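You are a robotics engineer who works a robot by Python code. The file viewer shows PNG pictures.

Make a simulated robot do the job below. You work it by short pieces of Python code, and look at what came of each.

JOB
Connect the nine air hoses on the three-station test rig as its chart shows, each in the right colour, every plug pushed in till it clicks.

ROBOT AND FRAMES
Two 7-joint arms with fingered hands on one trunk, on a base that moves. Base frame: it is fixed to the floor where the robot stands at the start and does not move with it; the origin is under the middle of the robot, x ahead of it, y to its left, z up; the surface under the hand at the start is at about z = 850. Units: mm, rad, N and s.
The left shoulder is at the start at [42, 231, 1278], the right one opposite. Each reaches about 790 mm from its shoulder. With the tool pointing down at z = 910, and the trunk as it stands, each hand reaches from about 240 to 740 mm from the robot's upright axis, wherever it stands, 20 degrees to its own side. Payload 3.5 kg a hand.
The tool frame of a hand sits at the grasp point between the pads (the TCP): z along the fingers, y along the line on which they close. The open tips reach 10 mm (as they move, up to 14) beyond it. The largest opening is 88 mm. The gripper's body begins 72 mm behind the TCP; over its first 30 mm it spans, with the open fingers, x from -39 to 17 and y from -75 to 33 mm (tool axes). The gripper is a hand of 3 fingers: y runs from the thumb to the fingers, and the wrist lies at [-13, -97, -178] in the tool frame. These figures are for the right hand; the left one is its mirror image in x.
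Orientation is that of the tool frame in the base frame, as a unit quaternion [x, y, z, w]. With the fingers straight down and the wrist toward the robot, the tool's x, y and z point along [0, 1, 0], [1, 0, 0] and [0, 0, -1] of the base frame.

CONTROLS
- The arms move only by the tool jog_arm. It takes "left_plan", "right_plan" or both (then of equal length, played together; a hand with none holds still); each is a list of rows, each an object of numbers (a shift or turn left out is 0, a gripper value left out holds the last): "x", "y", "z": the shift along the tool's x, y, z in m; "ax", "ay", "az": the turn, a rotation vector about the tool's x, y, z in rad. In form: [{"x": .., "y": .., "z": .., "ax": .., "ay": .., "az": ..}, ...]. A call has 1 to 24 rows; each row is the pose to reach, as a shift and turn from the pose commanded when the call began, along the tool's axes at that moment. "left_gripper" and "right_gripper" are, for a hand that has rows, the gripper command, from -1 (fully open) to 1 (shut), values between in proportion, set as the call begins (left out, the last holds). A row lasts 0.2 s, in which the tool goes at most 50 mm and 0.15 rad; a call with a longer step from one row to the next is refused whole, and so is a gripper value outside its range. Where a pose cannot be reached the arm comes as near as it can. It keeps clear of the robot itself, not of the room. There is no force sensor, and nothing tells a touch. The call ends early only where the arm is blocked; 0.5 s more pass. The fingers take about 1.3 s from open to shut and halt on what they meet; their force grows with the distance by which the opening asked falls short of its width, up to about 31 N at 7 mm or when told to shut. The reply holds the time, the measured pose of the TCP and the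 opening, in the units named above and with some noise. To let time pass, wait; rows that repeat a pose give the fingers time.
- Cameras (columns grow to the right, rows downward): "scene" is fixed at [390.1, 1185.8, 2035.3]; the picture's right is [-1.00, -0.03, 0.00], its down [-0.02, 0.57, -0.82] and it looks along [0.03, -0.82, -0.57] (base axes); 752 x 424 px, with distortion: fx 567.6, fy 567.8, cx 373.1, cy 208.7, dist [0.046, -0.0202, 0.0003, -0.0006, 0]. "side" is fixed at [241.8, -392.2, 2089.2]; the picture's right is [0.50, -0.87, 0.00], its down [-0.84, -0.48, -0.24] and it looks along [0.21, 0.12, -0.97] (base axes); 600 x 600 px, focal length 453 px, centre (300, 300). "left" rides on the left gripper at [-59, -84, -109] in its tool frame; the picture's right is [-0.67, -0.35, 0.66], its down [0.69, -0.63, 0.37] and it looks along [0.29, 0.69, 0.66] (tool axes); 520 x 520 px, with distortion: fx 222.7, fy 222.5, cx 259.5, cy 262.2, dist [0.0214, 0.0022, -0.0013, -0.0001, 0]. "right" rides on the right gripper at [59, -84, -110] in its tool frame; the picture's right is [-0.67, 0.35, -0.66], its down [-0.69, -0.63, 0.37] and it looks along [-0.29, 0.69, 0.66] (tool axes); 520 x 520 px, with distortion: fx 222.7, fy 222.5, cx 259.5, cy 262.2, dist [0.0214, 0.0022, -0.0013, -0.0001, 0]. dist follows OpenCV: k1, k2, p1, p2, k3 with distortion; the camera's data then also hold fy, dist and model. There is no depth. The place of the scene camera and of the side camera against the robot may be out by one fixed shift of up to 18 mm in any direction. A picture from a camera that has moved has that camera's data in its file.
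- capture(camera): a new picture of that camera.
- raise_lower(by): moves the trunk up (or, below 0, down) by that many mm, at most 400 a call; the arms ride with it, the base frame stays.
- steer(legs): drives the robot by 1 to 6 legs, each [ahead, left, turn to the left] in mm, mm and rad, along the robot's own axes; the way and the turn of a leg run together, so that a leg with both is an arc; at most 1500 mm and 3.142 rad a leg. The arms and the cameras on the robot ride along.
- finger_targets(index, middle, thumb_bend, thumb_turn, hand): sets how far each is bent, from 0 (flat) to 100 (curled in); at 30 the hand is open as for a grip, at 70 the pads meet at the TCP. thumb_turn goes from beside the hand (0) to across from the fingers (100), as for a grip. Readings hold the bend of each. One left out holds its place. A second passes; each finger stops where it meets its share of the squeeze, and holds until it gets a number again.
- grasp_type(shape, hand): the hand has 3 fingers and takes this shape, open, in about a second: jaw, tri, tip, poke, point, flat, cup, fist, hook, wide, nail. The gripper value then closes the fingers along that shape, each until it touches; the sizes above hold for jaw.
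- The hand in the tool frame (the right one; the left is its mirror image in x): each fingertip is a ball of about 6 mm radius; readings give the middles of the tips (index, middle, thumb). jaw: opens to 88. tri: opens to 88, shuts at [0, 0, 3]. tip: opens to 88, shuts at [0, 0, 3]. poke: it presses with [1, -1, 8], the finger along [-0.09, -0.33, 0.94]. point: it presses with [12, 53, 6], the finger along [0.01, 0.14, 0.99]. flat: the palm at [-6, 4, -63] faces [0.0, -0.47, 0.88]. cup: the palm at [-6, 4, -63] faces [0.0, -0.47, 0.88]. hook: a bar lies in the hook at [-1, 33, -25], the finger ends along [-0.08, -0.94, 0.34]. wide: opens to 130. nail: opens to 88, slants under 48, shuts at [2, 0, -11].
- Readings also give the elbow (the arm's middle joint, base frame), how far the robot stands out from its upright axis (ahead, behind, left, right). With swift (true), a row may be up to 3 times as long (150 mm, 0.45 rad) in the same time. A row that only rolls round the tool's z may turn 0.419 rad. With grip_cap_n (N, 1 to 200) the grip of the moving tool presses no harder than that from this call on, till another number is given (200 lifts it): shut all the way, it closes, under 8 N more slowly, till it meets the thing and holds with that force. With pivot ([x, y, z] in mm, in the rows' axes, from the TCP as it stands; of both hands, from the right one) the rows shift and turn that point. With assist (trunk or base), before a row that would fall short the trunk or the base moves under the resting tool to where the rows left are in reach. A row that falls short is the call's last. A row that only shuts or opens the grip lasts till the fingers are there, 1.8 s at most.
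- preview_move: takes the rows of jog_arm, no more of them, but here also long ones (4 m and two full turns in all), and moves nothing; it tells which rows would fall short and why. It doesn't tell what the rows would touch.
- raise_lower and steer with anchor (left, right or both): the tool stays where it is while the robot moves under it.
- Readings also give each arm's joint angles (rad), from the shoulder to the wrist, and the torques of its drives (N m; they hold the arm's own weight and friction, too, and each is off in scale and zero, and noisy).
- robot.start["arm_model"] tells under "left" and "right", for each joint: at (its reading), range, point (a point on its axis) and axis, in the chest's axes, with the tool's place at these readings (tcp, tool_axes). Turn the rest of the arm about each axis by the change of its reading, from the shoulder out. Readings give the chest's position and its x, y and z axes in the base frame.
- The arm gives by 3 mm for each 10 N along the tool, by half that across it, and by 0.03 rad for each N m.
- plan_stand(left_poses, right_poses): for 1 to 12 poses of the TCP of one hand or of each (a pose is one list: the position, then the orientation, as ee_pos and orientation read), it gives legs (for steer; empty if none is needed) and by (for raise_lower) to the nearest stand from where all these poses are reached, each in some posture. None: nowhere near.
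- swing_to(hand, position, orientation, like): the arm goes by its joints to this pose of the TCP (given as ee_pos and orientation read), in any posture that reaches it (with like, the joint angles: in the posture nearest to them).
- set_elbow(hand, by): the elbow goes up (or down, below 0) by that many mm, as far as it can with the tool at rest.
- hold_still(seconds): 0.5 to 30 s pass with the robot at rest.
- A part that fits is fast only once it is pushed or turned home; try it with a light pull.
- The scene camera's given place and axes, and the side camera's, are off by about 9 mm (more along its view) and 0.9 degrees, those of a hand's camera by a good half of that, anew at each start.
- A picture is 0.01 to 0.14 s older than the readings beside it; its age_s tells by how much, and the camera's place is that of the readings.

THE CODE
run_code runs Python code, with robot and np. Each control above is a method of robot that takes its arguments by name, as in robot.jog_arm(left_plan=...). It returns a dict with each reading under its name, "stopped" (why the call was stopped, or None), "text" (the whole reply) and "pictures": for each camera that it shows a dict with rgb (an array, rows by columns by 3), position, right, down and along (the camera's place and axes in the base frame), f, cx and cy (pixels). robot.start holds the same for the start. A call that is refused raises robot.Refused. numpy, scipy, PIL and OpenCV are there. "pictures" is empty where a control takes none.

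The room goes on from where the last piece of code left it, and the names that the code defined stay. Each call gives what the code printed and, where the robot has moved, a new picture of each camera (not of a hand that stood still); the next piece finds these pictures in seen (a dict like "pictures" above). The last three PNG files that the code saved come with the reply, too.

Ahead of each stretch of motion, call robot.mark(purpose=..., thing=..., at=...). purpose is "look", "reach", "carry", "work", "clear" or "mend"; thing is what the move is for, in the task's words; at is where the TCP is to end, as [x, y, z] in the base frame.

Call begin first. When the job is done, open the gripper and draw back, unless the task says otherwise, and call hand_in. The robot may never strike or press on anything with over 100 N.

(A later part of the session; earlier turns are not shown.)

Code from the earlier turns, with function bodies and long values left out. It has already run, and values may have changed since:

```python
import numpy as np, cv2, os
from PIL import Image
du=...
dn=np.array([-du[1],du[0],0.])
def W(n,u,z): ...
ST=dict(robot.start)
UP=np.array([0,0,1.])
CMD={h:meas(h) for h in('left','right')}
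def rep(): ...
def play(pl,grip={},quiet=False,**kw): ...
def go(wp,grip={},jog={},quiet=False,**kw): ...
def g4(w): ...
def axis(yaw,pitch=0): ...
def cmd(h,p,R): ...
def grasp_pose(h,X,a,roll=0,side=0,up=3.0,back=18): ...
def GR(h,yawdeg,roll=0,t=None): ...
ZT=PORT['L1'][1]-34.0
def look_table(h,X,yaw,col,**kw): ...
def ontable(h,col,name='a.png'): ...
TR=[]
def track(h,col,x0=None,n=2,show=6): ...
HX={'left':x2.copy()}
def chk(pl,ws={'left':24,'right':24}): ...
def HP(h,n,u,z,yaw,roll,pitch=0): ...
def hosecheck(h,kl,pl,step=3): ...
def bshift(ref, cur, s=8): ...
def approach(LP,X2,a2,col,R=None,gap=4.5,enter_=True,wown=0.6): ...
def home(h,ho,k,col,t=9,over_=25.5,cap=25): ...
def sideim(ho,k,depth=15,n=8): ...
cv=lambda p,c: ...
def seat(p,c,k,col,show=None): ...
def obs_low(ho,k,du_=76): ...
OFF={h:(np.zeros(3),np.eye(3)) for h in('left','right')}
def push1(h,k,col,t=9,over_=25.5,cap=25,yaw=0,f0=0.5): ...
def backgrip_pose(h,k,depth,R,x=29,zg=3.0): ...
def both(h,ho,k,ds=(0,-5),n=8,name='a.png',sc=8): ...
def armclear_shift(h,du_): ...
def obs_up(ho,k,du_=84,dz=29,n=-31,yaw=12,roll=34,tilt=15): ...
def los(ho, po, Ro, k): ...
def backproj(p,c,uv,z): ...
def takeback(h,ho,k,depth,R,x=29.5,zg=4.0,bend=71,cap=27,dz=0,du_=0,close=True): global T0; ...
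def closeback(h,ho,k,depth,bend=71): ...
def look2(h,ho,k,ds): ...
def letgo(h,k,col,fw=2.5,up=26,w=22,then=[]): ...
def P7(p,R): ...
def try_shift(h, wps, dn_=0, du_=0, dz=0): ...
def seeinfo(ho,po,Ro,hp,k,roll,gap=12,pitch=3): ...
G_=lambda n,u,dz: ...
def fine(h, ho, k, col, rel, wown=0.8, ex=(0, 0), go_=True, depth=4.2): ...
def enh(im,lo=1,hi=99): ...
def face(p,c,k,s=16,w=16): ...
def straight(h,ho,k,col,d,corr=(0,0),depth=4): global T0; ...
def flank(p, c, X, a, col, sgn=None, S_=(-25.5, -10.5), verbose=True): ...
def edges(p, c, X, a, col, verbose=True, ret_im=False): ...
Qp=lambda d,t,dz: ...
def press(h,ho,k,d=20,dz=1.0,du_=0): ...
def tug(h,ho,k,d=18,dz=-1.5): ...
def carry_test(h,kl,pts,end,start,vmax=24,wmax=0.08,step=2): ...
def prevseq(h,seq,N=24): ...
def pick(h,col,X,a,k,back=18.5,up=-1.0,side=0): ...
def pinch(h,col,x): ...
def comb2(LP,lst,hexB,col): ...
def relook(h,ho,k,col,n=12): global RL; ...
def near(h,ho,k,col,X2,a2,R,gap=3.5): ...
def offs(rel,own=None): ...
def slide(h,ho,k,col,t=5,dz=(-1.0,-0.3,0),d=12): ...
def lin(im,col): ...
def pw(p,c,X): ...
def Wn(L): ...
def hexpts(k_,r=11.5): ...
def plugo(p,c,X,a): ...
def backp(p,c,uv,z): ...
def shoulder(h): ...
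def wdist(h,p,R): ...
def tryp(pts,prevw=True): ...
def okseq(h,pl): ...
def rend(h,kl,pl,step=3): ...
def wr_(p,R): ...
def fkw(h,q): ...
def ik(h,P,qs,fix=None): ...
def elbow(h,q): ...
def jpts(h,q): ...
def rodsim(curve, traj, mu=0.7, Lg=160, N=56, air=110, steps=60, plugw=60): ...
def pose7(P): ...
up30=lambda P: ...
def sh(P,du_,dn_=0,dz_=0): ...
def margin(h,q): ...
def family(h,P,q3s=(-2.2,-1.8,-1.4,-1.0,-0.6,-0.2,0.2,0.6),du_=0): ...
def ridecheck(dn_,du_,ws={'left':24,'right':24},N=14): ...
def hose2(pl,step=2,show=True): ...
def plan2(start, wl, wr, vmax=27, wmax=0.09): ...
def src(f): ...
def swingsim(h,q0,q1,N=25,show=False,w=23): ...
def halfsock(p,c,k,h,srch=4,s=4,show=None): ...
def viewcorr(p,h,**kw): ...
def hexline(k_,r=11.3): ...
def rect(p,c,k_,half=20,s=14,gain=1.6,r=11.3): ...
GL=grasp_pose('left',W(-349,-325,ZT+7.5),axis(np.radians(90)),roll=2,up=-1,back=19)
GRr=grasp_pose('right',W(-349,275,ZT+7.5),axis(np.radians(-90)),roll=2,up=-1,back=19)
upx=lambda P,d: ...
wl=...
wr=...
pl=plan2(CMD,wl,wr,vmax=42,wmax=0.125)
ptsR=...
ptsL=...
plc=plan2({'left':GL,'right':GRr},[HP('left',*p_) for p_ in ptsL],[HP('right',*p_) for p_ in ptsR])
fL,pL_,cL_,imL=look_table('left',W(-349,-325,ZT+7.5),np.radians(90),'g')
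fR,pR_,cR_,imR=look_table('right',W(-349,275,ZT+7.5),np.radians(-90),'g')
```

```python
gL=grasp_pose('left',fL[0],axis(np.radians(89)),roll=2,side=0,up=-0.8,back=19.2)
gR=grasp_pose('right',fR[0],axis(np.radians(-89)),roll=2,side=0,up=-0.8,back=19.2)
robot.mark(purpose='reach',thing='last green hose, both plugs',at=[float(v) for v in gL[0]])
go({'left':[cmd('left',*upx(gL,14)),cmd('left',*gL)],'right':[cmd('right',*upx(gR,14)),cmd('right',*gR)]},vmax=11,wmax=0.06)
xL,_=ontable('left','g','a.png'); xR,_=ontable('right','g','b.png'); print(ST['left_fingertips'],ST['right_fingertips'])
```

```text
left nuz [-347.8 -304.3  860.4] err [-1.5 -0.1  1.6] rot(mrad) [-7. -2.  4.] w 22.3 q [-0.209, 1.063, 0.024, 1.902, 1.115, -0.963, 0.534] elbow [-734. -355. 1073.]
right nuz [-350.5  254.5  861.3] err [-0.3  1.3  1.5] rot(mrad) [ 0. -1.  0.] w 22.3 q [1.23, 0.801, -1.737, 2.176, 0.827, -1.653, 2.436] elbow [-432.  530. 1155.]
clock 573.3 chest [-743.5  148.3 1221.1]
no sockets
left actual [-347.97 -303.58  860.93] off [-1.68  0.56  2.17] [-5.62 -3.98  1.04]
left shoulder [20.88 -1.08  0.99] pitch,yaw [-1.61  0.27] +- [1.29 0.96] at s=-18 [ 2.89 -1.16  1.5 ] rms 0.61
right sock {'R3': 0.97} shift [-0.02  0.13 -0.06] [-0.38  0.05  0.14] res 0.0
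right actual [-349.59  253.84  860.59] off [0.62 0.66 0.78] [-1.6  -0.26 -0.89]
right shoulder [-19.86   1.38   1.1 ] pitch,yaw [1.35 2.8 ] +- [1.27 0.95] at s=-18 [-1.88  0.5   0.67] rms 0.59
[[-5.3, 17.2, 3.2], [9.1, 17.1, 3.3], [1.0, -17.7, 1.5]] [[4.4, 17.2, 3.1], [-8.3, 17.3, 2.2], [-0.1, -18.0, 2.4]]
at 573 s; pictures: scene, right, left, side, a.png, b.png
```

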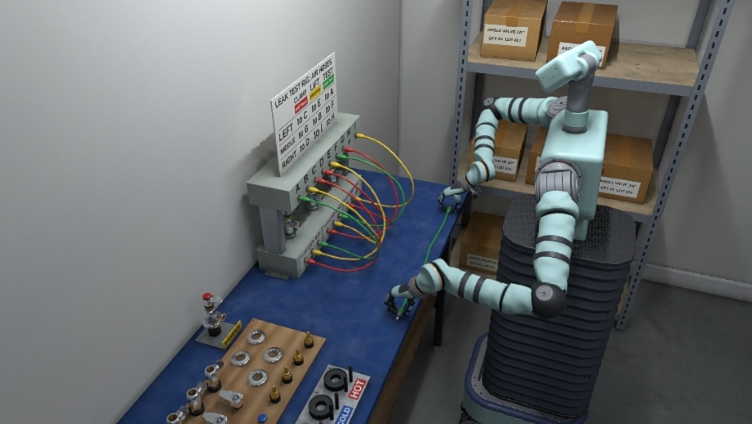

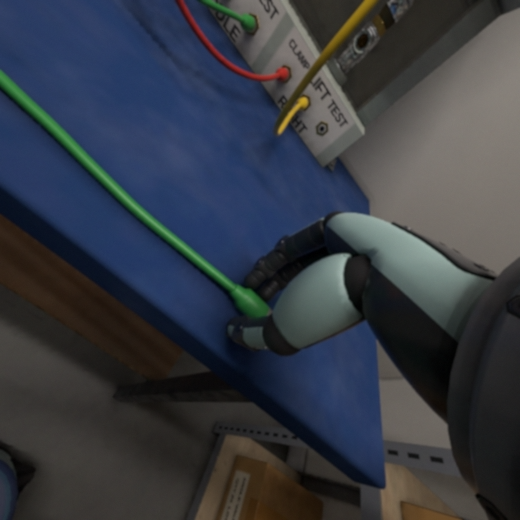

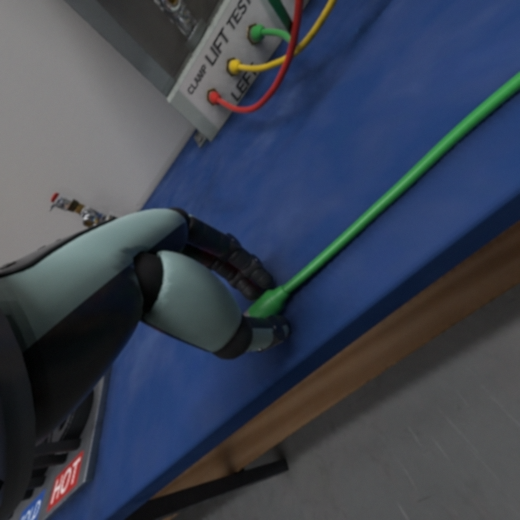

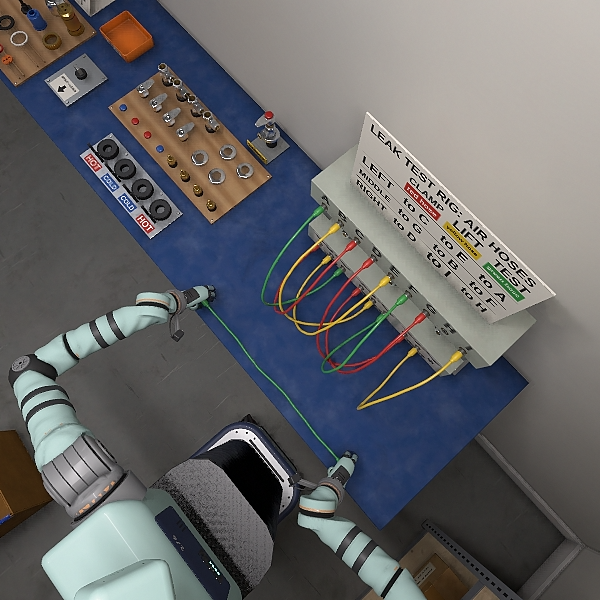

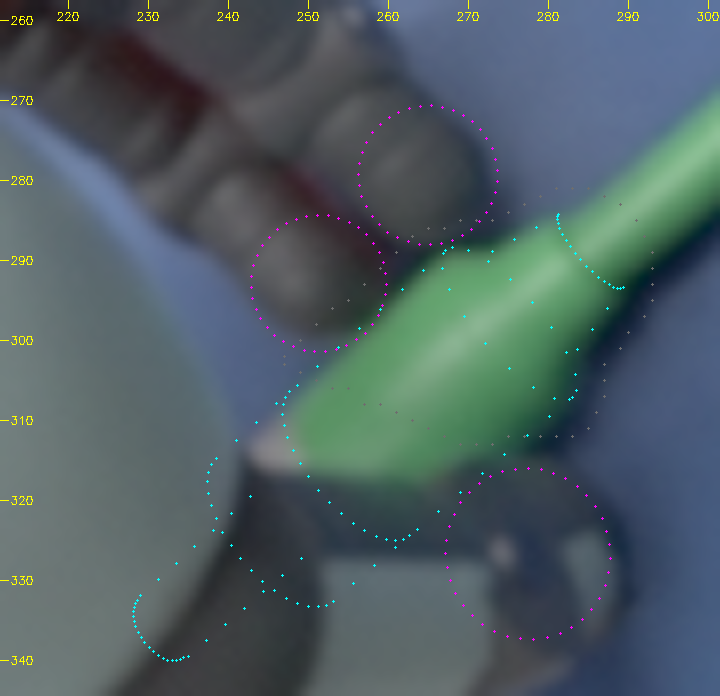

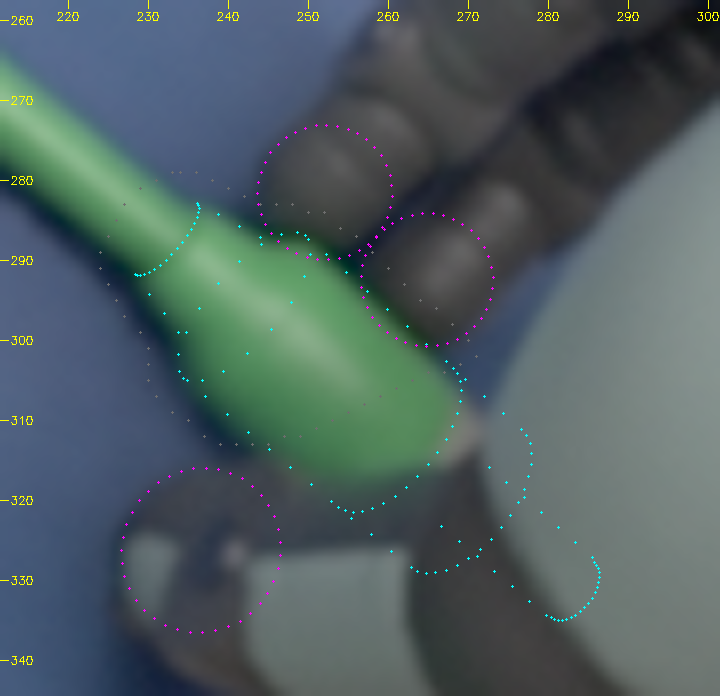

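```python
play({'left':[(CMD['left'][0]-2.0*du+0.5*UP,CMD['left'][1])],'right':[(CMD['right'][0]+0.9*du+0.2*UP,CMD['right'][1])]},quiet=True)
play({hh:[CMD[hh]] for hh in('left','right')},{'left':g4(4),'right':g4(4)},quiet=True,grip_cap_n=16)
TR.clear(); xL,_=track('left','g',np.r_[19.3,0,xL[2:]]); xR,_=track('right','g',np.r_[-19.2,0,xR[2:]],show=3); rep()
```

```text
t 575.5 w 9.0 [[-5.6, 7.4, 2.4], [10.2, 9.1, 2.6], [-0.4, -13.1, 2.3]]
left shoulder [18.96 -2.7  -1.13] pitch,yaw [-7.3  -0.79] +- [0.98 0.72] at s=-18 [ 1.11 -2.45  1.16] rms 0.69
t 575.5 w 10.3 [[5.8, 12.4, 3.0], [-10.0, 11.0, 3.1], [1.3, -9.1, 1.8]]
right shoulder [-21.77   0.66   4.04] pitch,yaw [ 3.82 -2.34] +- [0.74 0.61] at s=-18 [-3.83  1.39  2.84] rms 0.61
left nuz [-347.5 -305.3  861.1] err [-1.2  0.8  1.8] rot(mrad) [-7. -2.  4.] w 9.0 q [-0.211, 1.058, 0.037, 1.899, 1.126, -0.972, 0.52] elbow [-732. -356. 1072.]
right nuz [-349.4  254.   860.9] err [ 0.8 -0.1  0.9] rot(mrad) [ 2. -0.  0.] w 10.3 q [1.244, 0.801, -1.749, 2.178, 0.831, -1.649, 2.447] elbow [-429.  531. 1154.]
clock 575.5 chest [-743.5  148.8 1220.2]
at 576 s; pictures: scene, right, left, side, t.png
```

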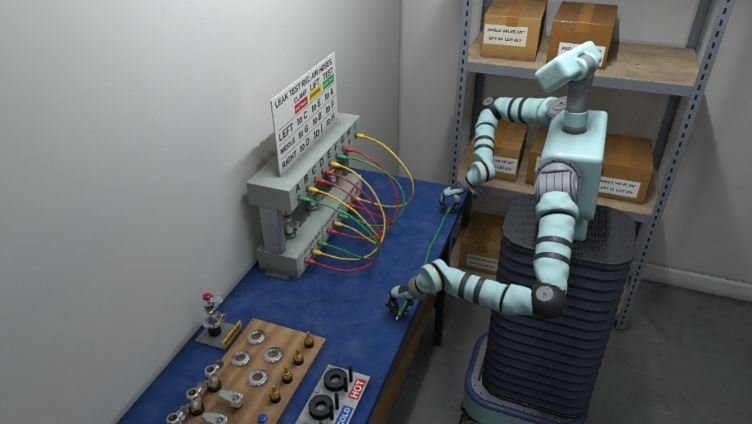

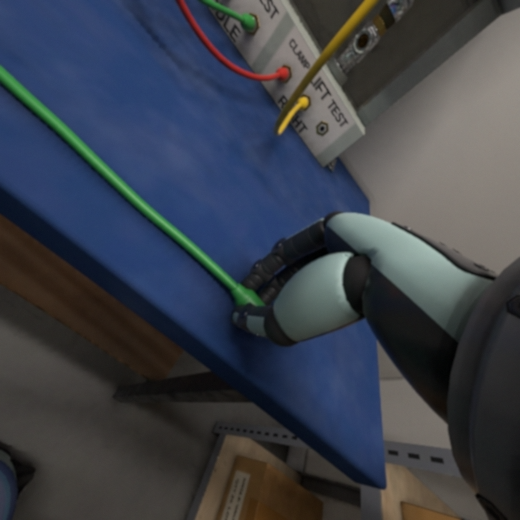

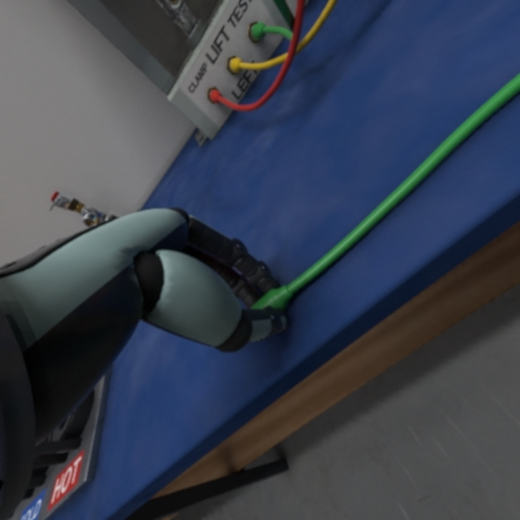

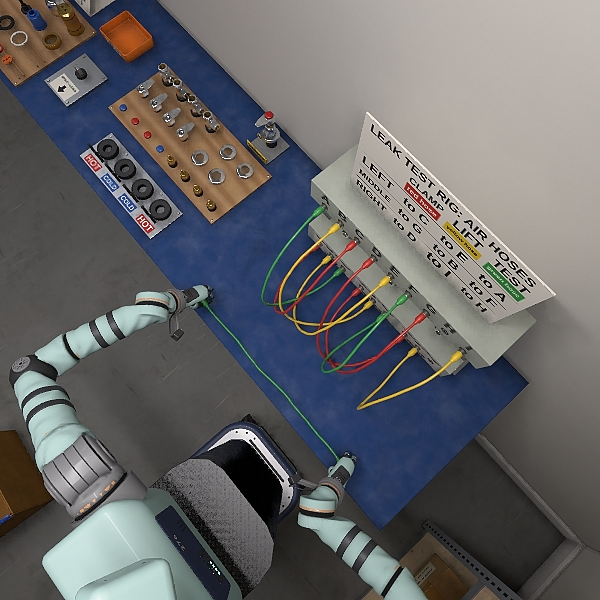

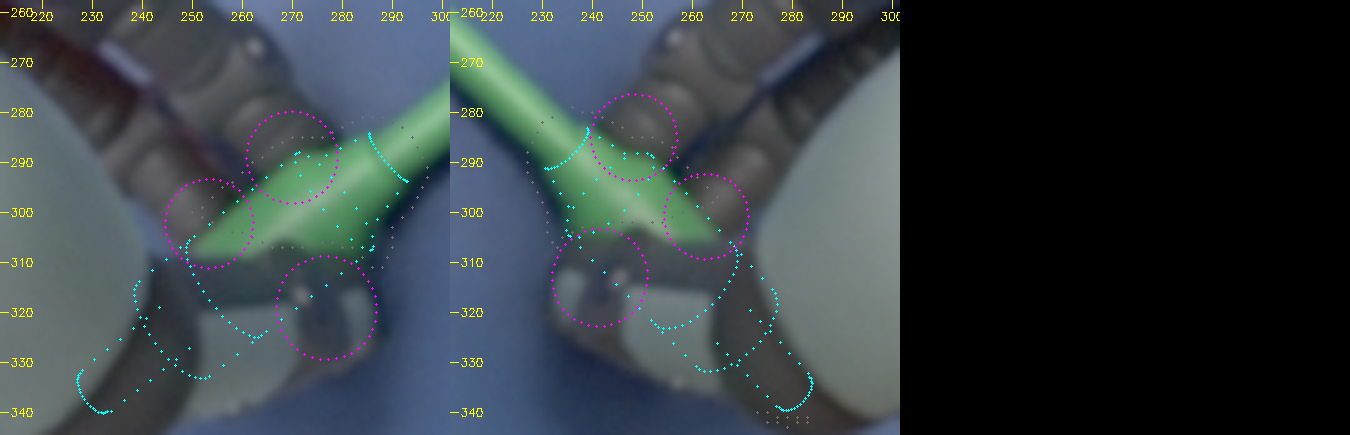

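```python
xL2,_=ontable('left','g','a.png'); xR2,_=ontable('right','g','b.png')
```

```text
no sockets
left actual [-348.03 -304.52  860.31] off [-1.74  1.62  1.05] [-5.21 -4.49  1.48]
left shoulder [18.78 -2.06 -0.08] pitch,yaw [-3.2   1.82] +- [1.28 0.98] at s=-18 [ 0.81 -2.64  0.93] rms 0.68
right sock {'R3': 0.97} shift [-0.02  0.09 -0.09] [-0.34 -0.05  0.06] res 0.0
right actual [-349.32  253.82  860.11] off [ 0.89 -0.26  0.1 ] [-1.73  0.09 -0.64]
right shoulder [-21.    -3.03  -0.17] pitch,yaw [-1.58 -7.47] +- [1.13 0.95] at s=-18 [-3.15 -0.69  0.32] rms 0.57
at 576 s; pictures: a.png, b.png
```

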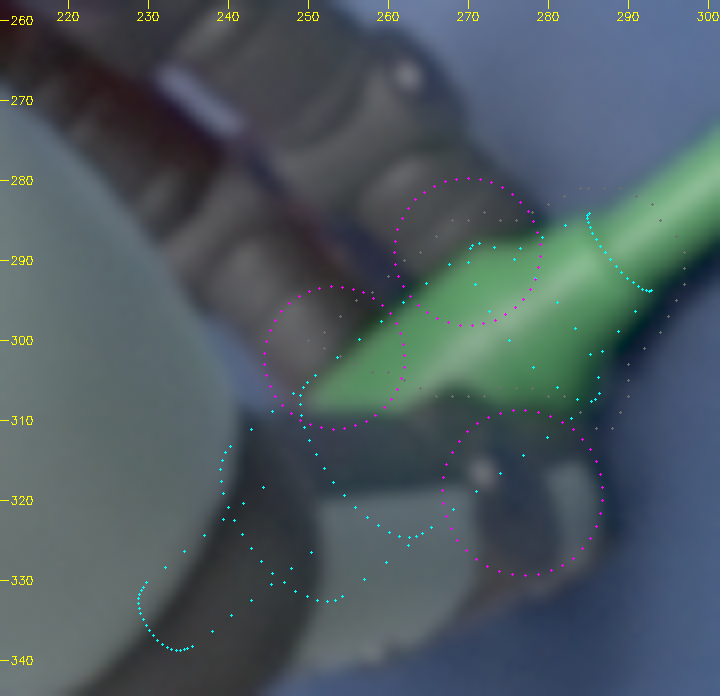

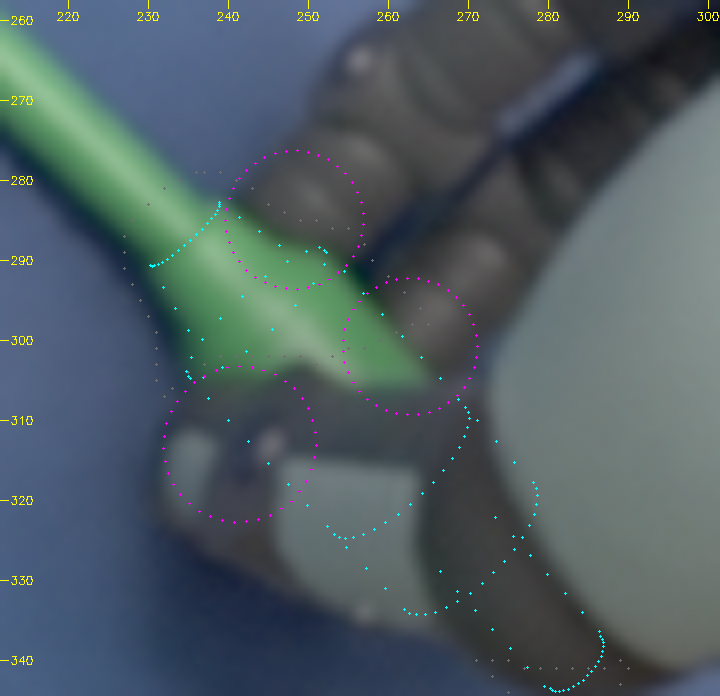

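```python
robot.mark(purpose='mend',thing='last green hose, right plug',at=[float(v) for v in CMD['right'][0]+2.8*du])
cp,cR=CMD['right']
play({'right':[(cp,cR),(cp+1.0*du+0.3*UP,cR),(cp+2.8*du-0.6*dn,cR)]},{'right':g4(20)},quiet=True)
xR,_=ontable('right','g','b.png')
if abs(abs(xR[0])-18.3)<1.6 and abs(xR[1]-18*np.sin(xR[4]))<3:
    play({'right':[CMD['right']]},{'right':g4(4)},quiet=True,grip_cap_n=16)
    xR2,_=ontable('right','g','b.png'); print(ST['right_width'],ST['right_fingertips'])
```

```text
right sock {'R3': 0.97} shift [-0.04 -0.7  -0.28] [ 0.89 -1.47 -1.08] res 0.1
right actual [-347.96  256.92  860.31] off [2.85 0.03 0.3 ] [-3.94  0.77  1.24]
right shoulder [-15.92  -0.35   0.84] pitch,yaw [1.06 0.79] +- [1.05 0.83] at s=-18 [ 2.07 -0.6   0.51] rms 0.56
at 577 s; pictures: scene, right, side, b.png
```

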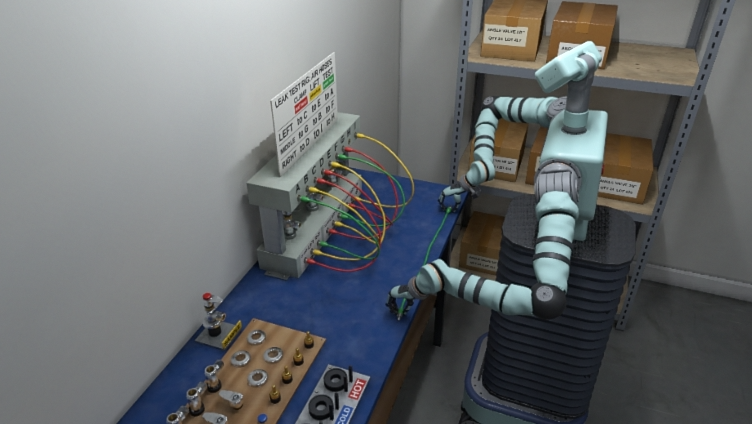

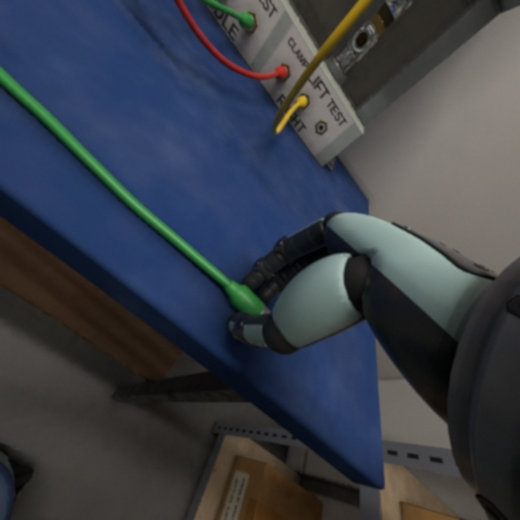

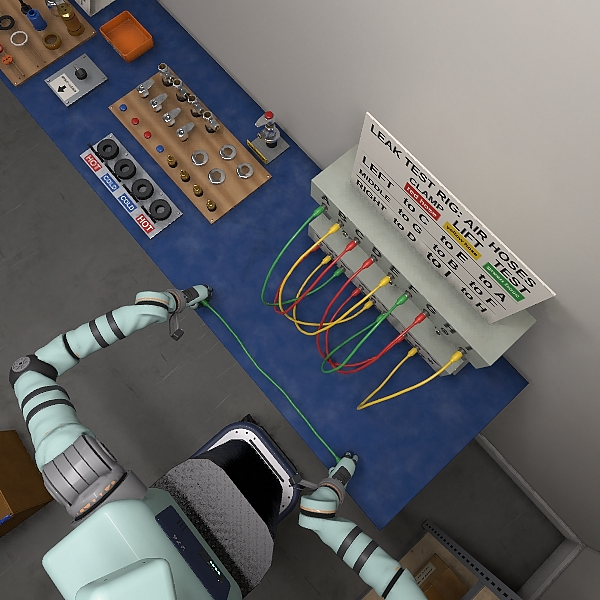

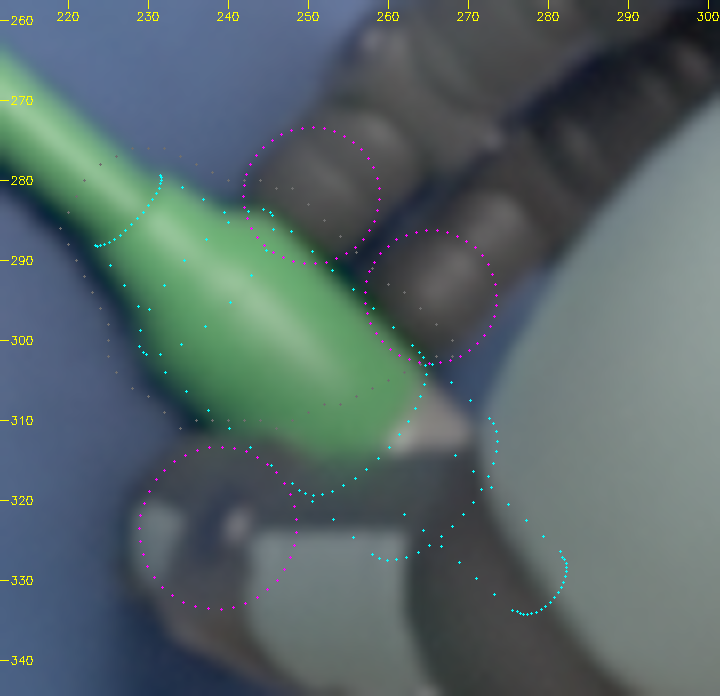

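```python
cp,cR=CMD['right']
play({'right':[(cp-1.9*du,cR)]},quiet=True)
play({'right':[CMD['right']]},{'right':g4(4)},quiet=True,grip_cap_n=16)
xR2,_=ontable('right','g','b.png'); xL2,_=ontable('left','g','a.png'); print(ST['right_width'],ST['right_fingertips'],ST['left_width'],ST['left_fingertips'])
```

```text
right sock {'R3': 0.97} shift [-0.05 -0.67 -0.3 ] [ 0.76 -1.48 -1.06] res 0.1
right actual [-348.61  256.85  860.29] off [2.21 1.86 0.28] [-3.39 -0.96  1.09]
right shoulder [-16.94  -1.27   0.63] pitch,yaw [-1.29  0.41] +- [1.19 0.89] at s=-18 [ 1.06 -1.4   1.03] rms 0.61
no sockets
left actual [-348.09 -304.55  860.44] off [-1.8   1.59  1.19] [-5.32 -4.03  1.23]
left shoulder [21.27 -4.96  0.66] pitch,yaw [-4.3  -8.57] +- [1.01 0.76] at s=-18 [ 3.52 -2.28  1.99] rms 0.65
10.1 [[5.4, 10.1, 3.1], [-8.9, 10.2, 3.5], [0.0, -12.3, 2.2]] 8.4 [[-0.5, 8.1, 2.7], [10.0, 7.8, 2.1], [-1.1, -12.8, 2.0]]
at 579 s; pictures: scene, right, side, b.png, a.png
```

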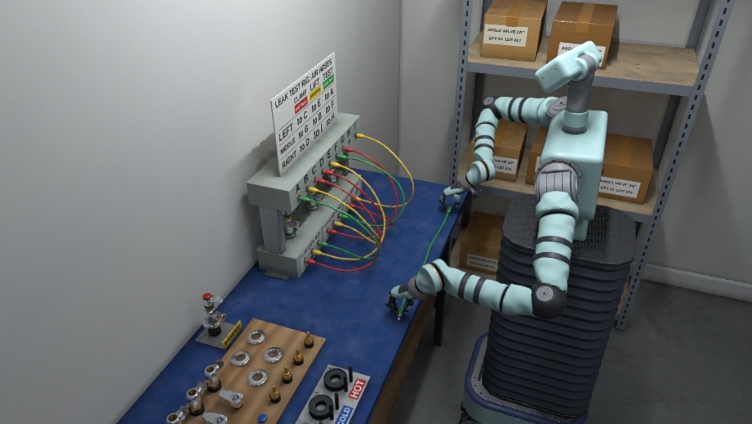

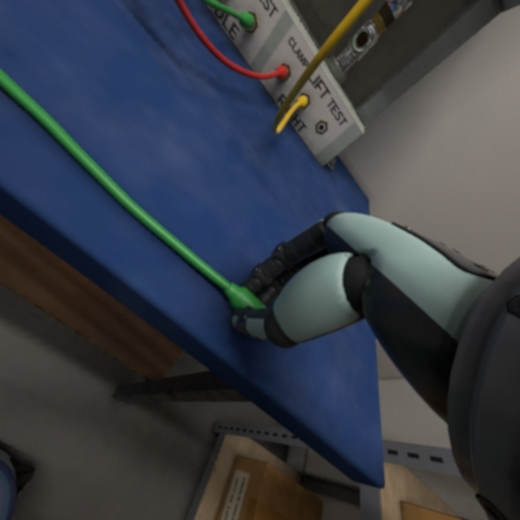

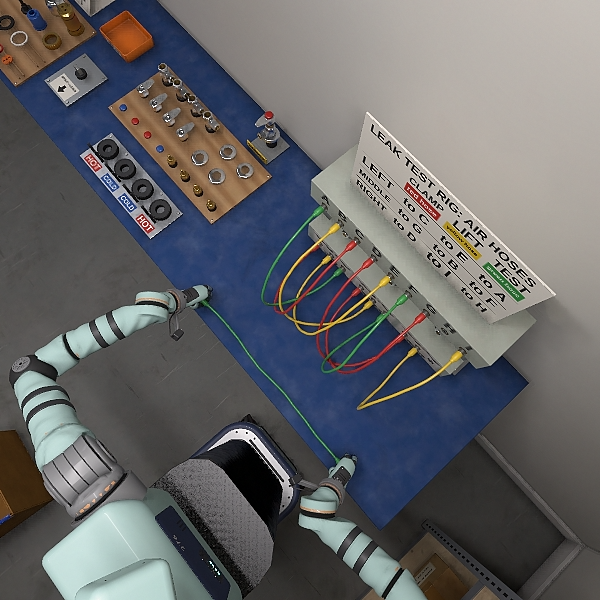

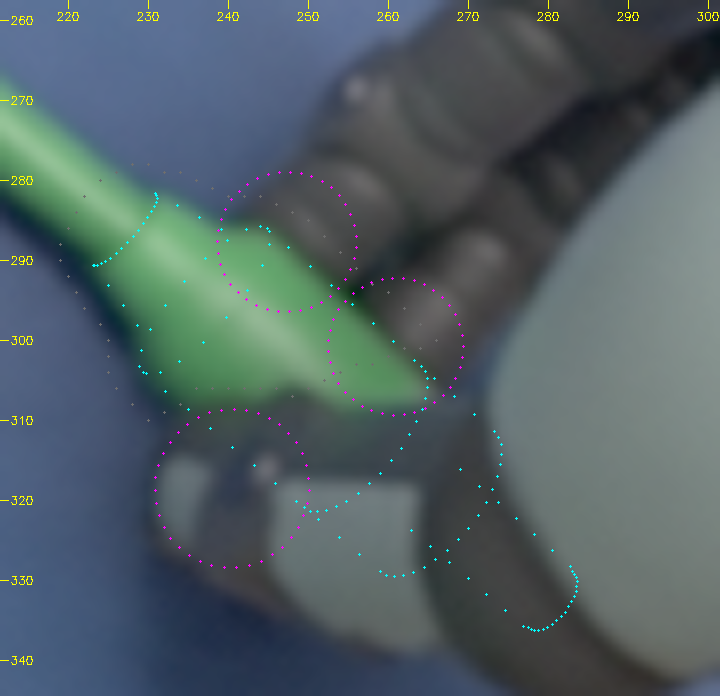

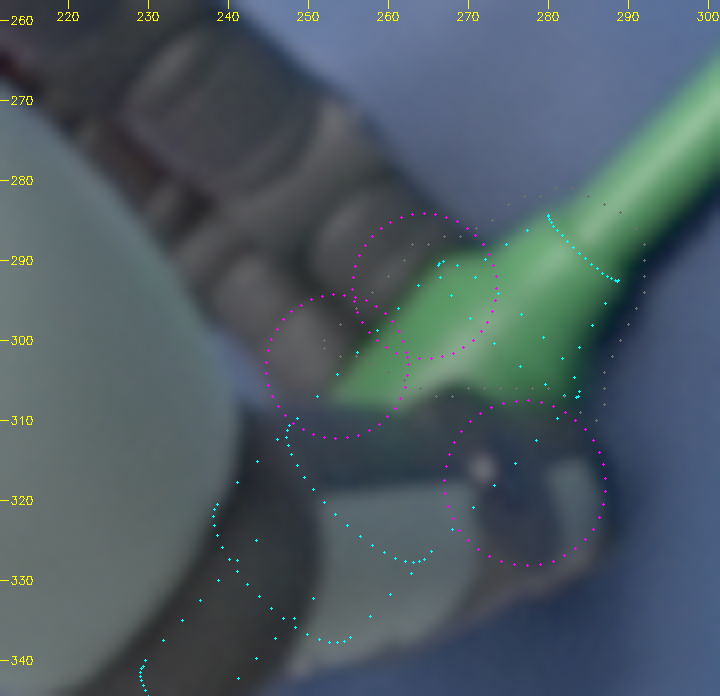

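```python
robot.mark(purpose='mend',thing='last green hose, left plug',at=[float(v) for v in CMD['left'][0]-2*du])
cp,cR=CMD['left']
play({'left':[(cp,cR),(cp-0.8*du+0.4*UP,cR),(cp-2.0*du+0.3*UP-0.8*dn,cR)]},{'left':g4(20)},quiet=True)
xL,_=ontable('left','g','a.png'); xR2,_=ontable('right','g','b.png'); print(ST['right_width'],ST['right_fingertips'],ST['left_width'],ST['left_fingertips'])
```

```text
no sockets
left actual [-348.76 -307.65  859.85] off [-1.67  0.49  0.29] [-5.69 -2.57  3.57]
left shoulder [18.04 -1.12  0.84] pitch,yaw [-0.22 -1.29] +- [0.78 0.63] at s=-18 [ 0.05 -0.72  0.91] rms 0.59
right sock {'R3': 0.96} shift [-0.05 -0.68 -0.3 ] [ 0.79 -1.49 -1.07] res 0.1
right actual [-348.35  257.    860.18] off [2.47 2.01 0.17] [-3.33  0.06  0.95]
right shoulder [-16.81  -1.58  -0.16] pitch,yaw [-2.88 -0.71] +- [1.16 0.93] at s=-18 [ 1.17 -1.36  0.75] rms 0.6
9.2 [[5.4, 10.1, 3.1], [-8.9, 10.2, 3.5], [-0.4, -10.9, 1.7]] 23.4 [[0.4, 14.6, 2.1], [9.8, 13.0, 3.0], [-1.4, -21.6, 2.0]]
at 581 s; pictures: scene, left, side, a.png, b.png
```

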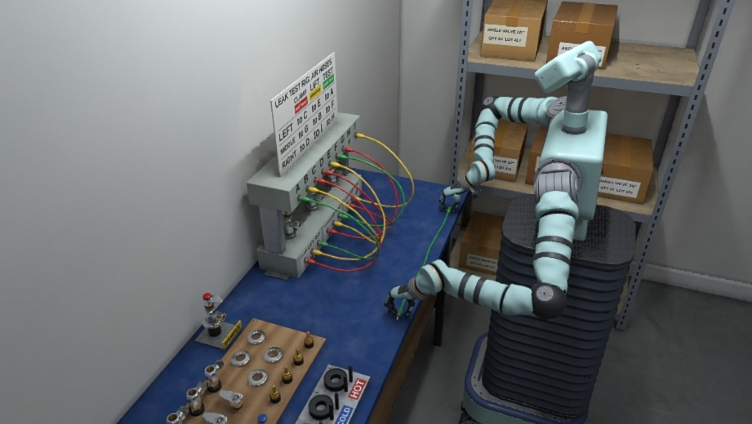

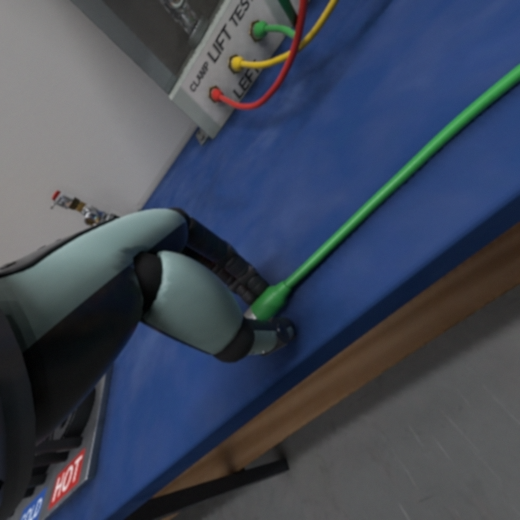

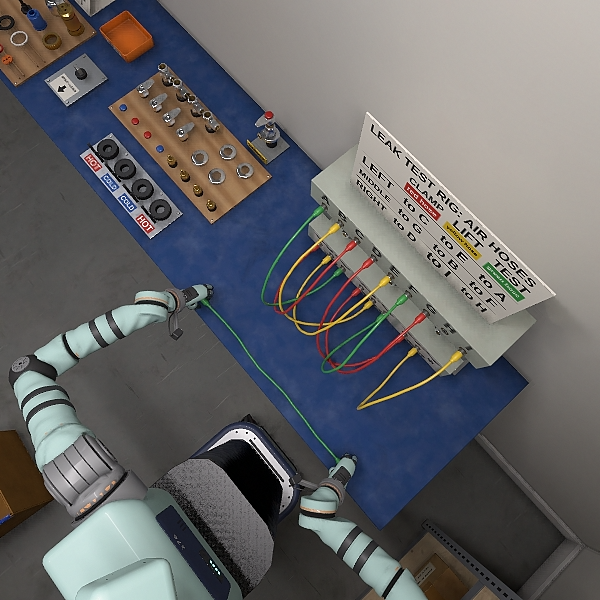

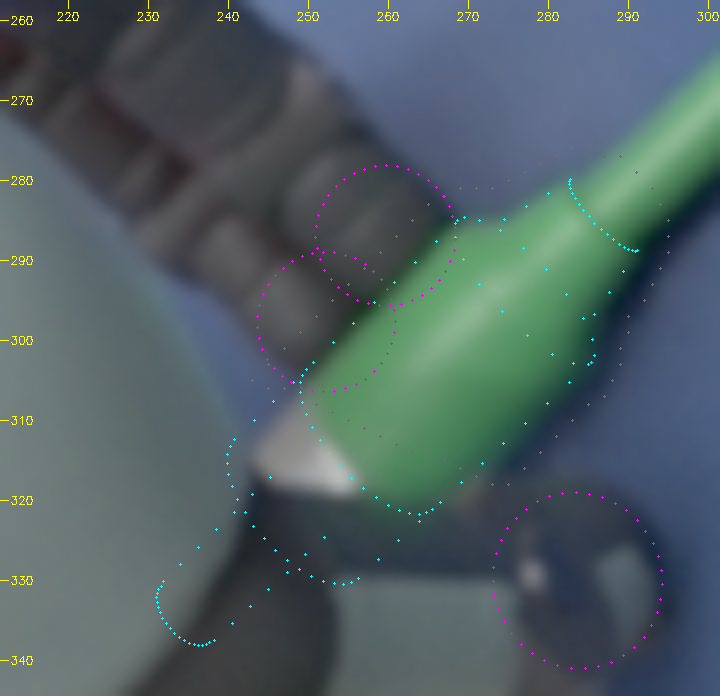

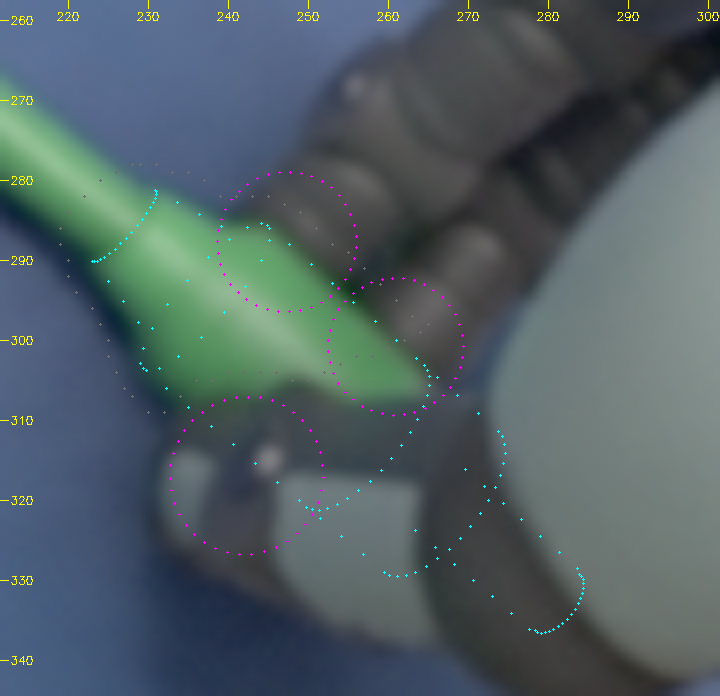

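```python
print(ST['left_bend'],ST['left_shape'])
cp,cR=CMD['left']; G0=(cp,cR)
play({'left':[(cp+4*UP,cR),(cp+4*UP,cR)]},{'left':g4(23)},quiet=True)
xL,_=ontable('left','g','a.png'); print(ST['left_width'],ST['left_fingertips'],ST['left_bend'])
```

```text
[63.0, 64.0, 56.0, 100.0] jaw
no sockets
left actual [-348.24 -309.37  862.67] off [-1.16 -1.23 -0.88] [-7.51 -3.4   3.71]
left shoulder [16.73 -0.1   3.43] pitch,yaw [ 0.17 -1.17] +- [0.95 0.69] at s=-18 [-1.27  0.27  3.38] rms 0.58
23.4 [[-4.9, 17.2, 3.6], [8.7, 17.1, 4.1], [-0.2, -18.4, 3.3]] [59.0, 60.0, 59.0, 100.0]
at 581 s; pictures: scene, side, a.png
```

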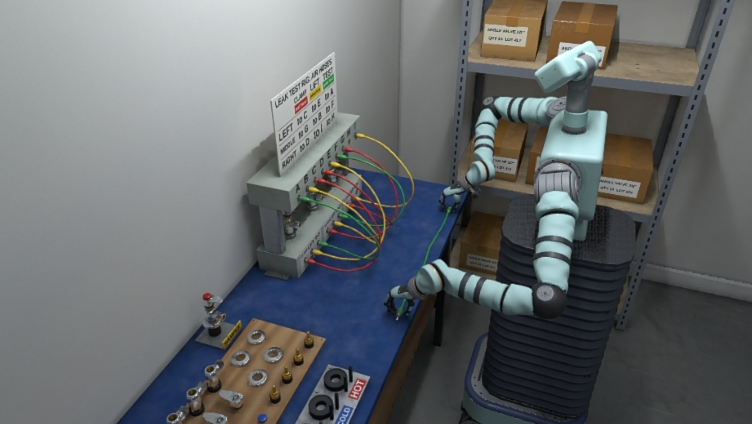

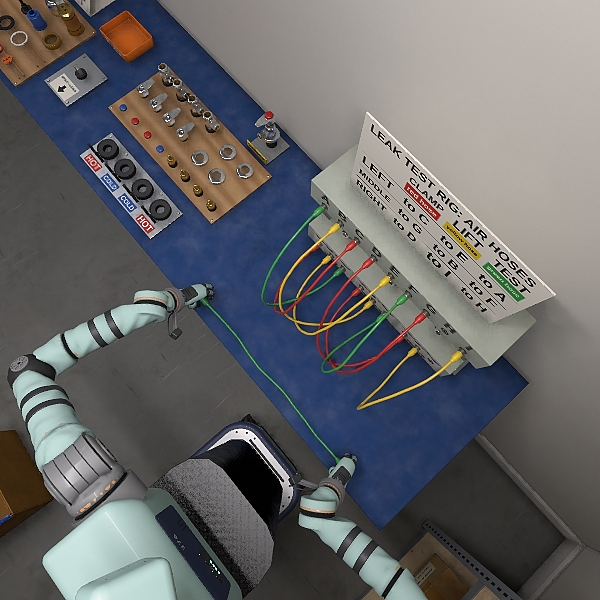

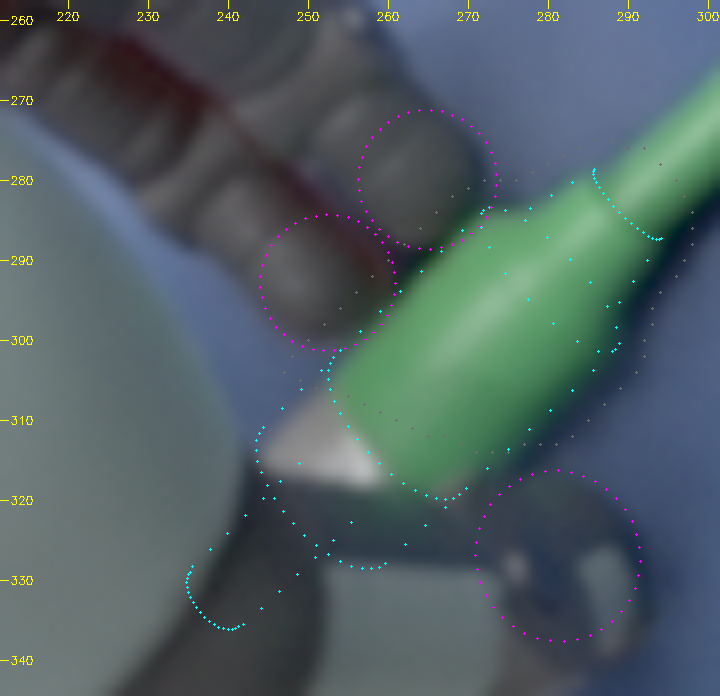

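```python
cp,cR=CMD['left']
play({'left':[(cp+1.3*du-1.2*UP,cR),(cp+1.3*du-3.3*UP,cR)]},quiet=True)
xL,_=ontable('left','g','a.png'); print(ST['left_width'],ST['left_fingertips'])
if abs(xL[0]-18)<1.5 and xL[2]<1.8:
    play({'left':[CMD['left']]},{'left':g4(4)},quiet=True,grip_cap_n=16)
    xL2,_=ontable('left','g','a.png'); xR2,_=ontable('right','g','b.png'); print(ST['right_width'],ST['right_fingertips'],ST['left_width'],ST['left_fingertips'])
```

```text
no sockets
left actual [-348.84 -307.31  861.11] off [-1.76 -0.46  0.85] [-6.89 -2.23  2.89]
left shoulder [19.07 -0.    1.76] pitch,yaw [-1.51 -1.76] +- [0.88 0.69] at s=-18 [1.09 0.55 2.24] rms 0.64
22.5 [[-4.9, 18.1, 4.1], [8.7, 17.1, 4.1], [0.5, -18.3, 1.2]]
no sockets
left actual [-348.93 -307.55  860.73] off [-1.85 -0.71  0.47] [-6.41 -3.51  2.61]
left shoulder [19.61 -3.24  0.37] pitch,yaw [-4.82 -5.31] +- [0.56 0.53] at s=-18 [ 1.75 -1.58  1.87] rms 0.66
right sock {'R3': 0.97} shift [-0.03 -0.68 -0.25] [ 0.9  -1.38 -1.04] res 0.1
right actual [-348.2   256.57  860.24] off [2.61 1.59 0.23] [-4.02 -0.37  1.28]
right shoulder [-16.56  -1.91   0.17] pitch,yaw [-3.69 -2.61] +- [0.91 0.69] at s=-18 [ 1.38 -1.09  1.33] rms 0.66
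9.6 [[5.4, 10.1, 3.1], [-8.7, 9.6, 2.1], [1.1, -11.7, 2.5]] 9.2 [[-5.8, 9.2, 3.2], [9.2, 9.0, 2.6], [0.2, -13.1, 0.5]]
at 583 s; pictures: scene, left, side, a.png, b.png
```

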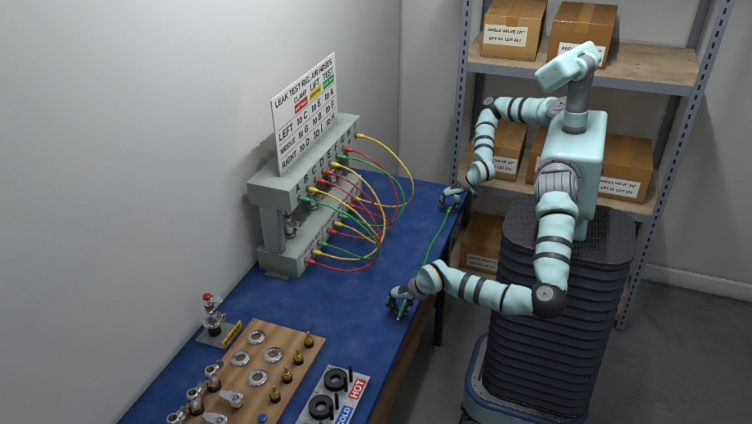

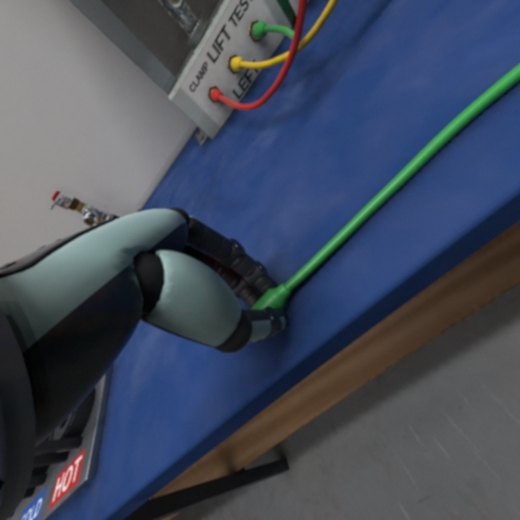

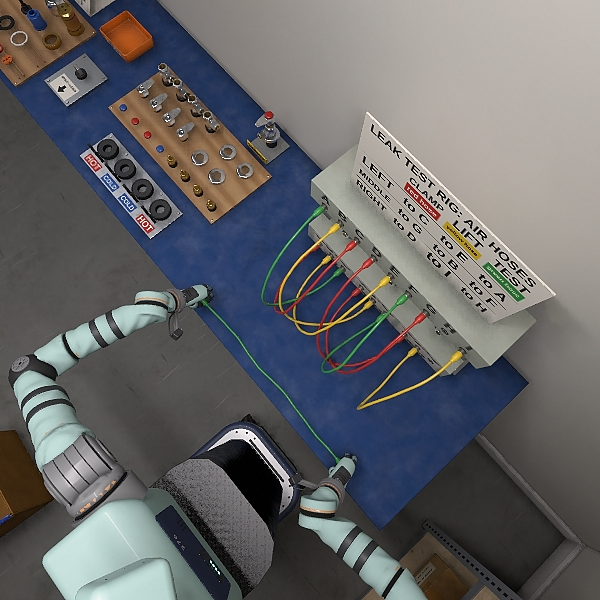

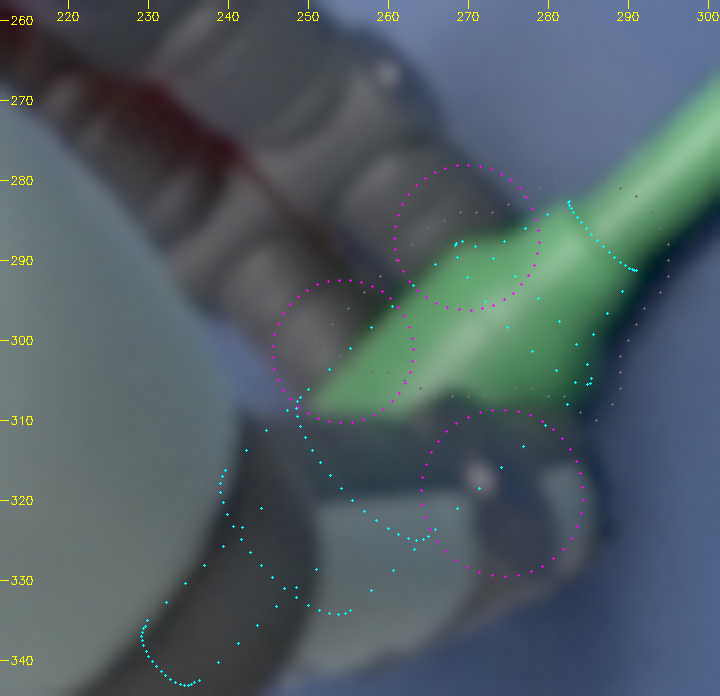

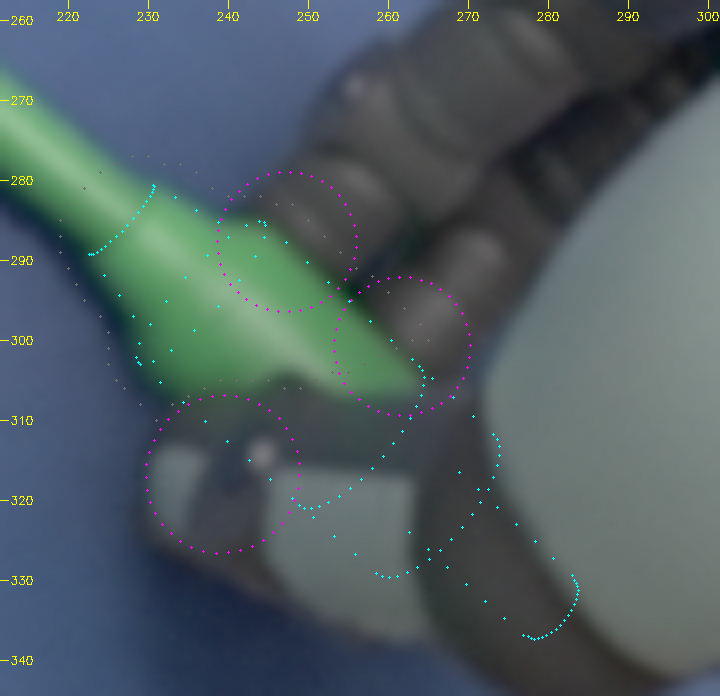

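```python
HX['left']=np.array([19.4,-2.4,1.0,-0.05,-0.04]); HX['right']=np.array([-16.8,-1.3,0.8,-0.04,-0.02])
for hh in('left','right'): OFF[hh]=(np.zeros(3),np.eye(3))
ptsR=[(-339,269,892,-89,3,8),(-318,283,940,-80,4,15),(-280,299,950,-65,6,13),(-235,295,922,-45,9,7),(-188,272,893,-26,11,3)]
ptsL=[(-335,-322,892,88,2,8),(-296,-272,985,75,4,20),(-262,-160,1088,55,6,30),(-232,-15,1160,31,10,32),(-200,115,1182,10,14,28)]
plc=plan2(CMD,[HP('left',*p_) for p_ in ptsL],[HP('right',*p_) for p_ in ptsR]); print(len(plc['left'])); chk(plc,{'left':11,'right':11})
oks=[okseq(hh,plc[hh]) for hh in plc]; print(oks)
if oks==['OK','OK']:
    robot.mark(purpose='carry',thing='green hose to RIGHT TEST port and port H',at=[float(v) for v in plc['right'][-1][0]])
    play({hh:plc[hh][:6] for hh in plc})
    TR.clear(); xL,_=track('left','g',HX['left']); xR,_=track('right','g',HX['right'],show=3)
```

```text
24
left least clearance ((175.3, 'plugG', 'f'), 23) of 24
right least clearance ((165.1, 'plugR2', 'f'), 23) of 24
hand gap 220.7
left loops ((46, 'L3A', 'f'), 8)
right loops ((36, 'R2I', 'f'), 19)
['OK', 'OK']
left nuz [-299.8 -256.2  980.7] err [-0.3 -2.8  0.5] rot(mrad) [0. 2. 2.] w 8.4 q [0.045, 1.264, -0.028, 2.135, 1.176, -1.264, 0.59] elbow [-671. -378. 1125.]
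right nuz [-321.6  265.2  936.8] err [-1.6 -1.3 -0.3] rot(mrad) [ 1.  3. -1.] w 9.0 q [1.461, 0.864, -1.712, 2.258, 1.061, -1.731, 2.189] elbow [-414.  526. 1221.]
clock 585.6 chest [-741.6  146.8 1219.3]
t 585.6 w 8.4 [[-5.9, 10.3, 3.1], [9.2, 9.0, 2.6], [0.2, -13.1, 0.5]]
left shoulder [19.77 -1.75  0.83] pitch,yaw [-4.5  -1.43] +- [0.91 0.66] at s=-18 [ 1.83 -1.31  2.24] rms 0.68
t 585.6 w 9.0 [[5.4, 10.1, 3.1], [-8.7, 8.3, 1.6], [1.0, -11.6, 2.9]]
right shoulder [-17.85  -1.26   1.22] pitch,yaw [-2.56 -1.74] +- [0.79 0.61] at s=-18 [ 0.13 -0.72  2.03] rms 0.69
at 586 s; pictures: scene, right, left, side, t.png
```

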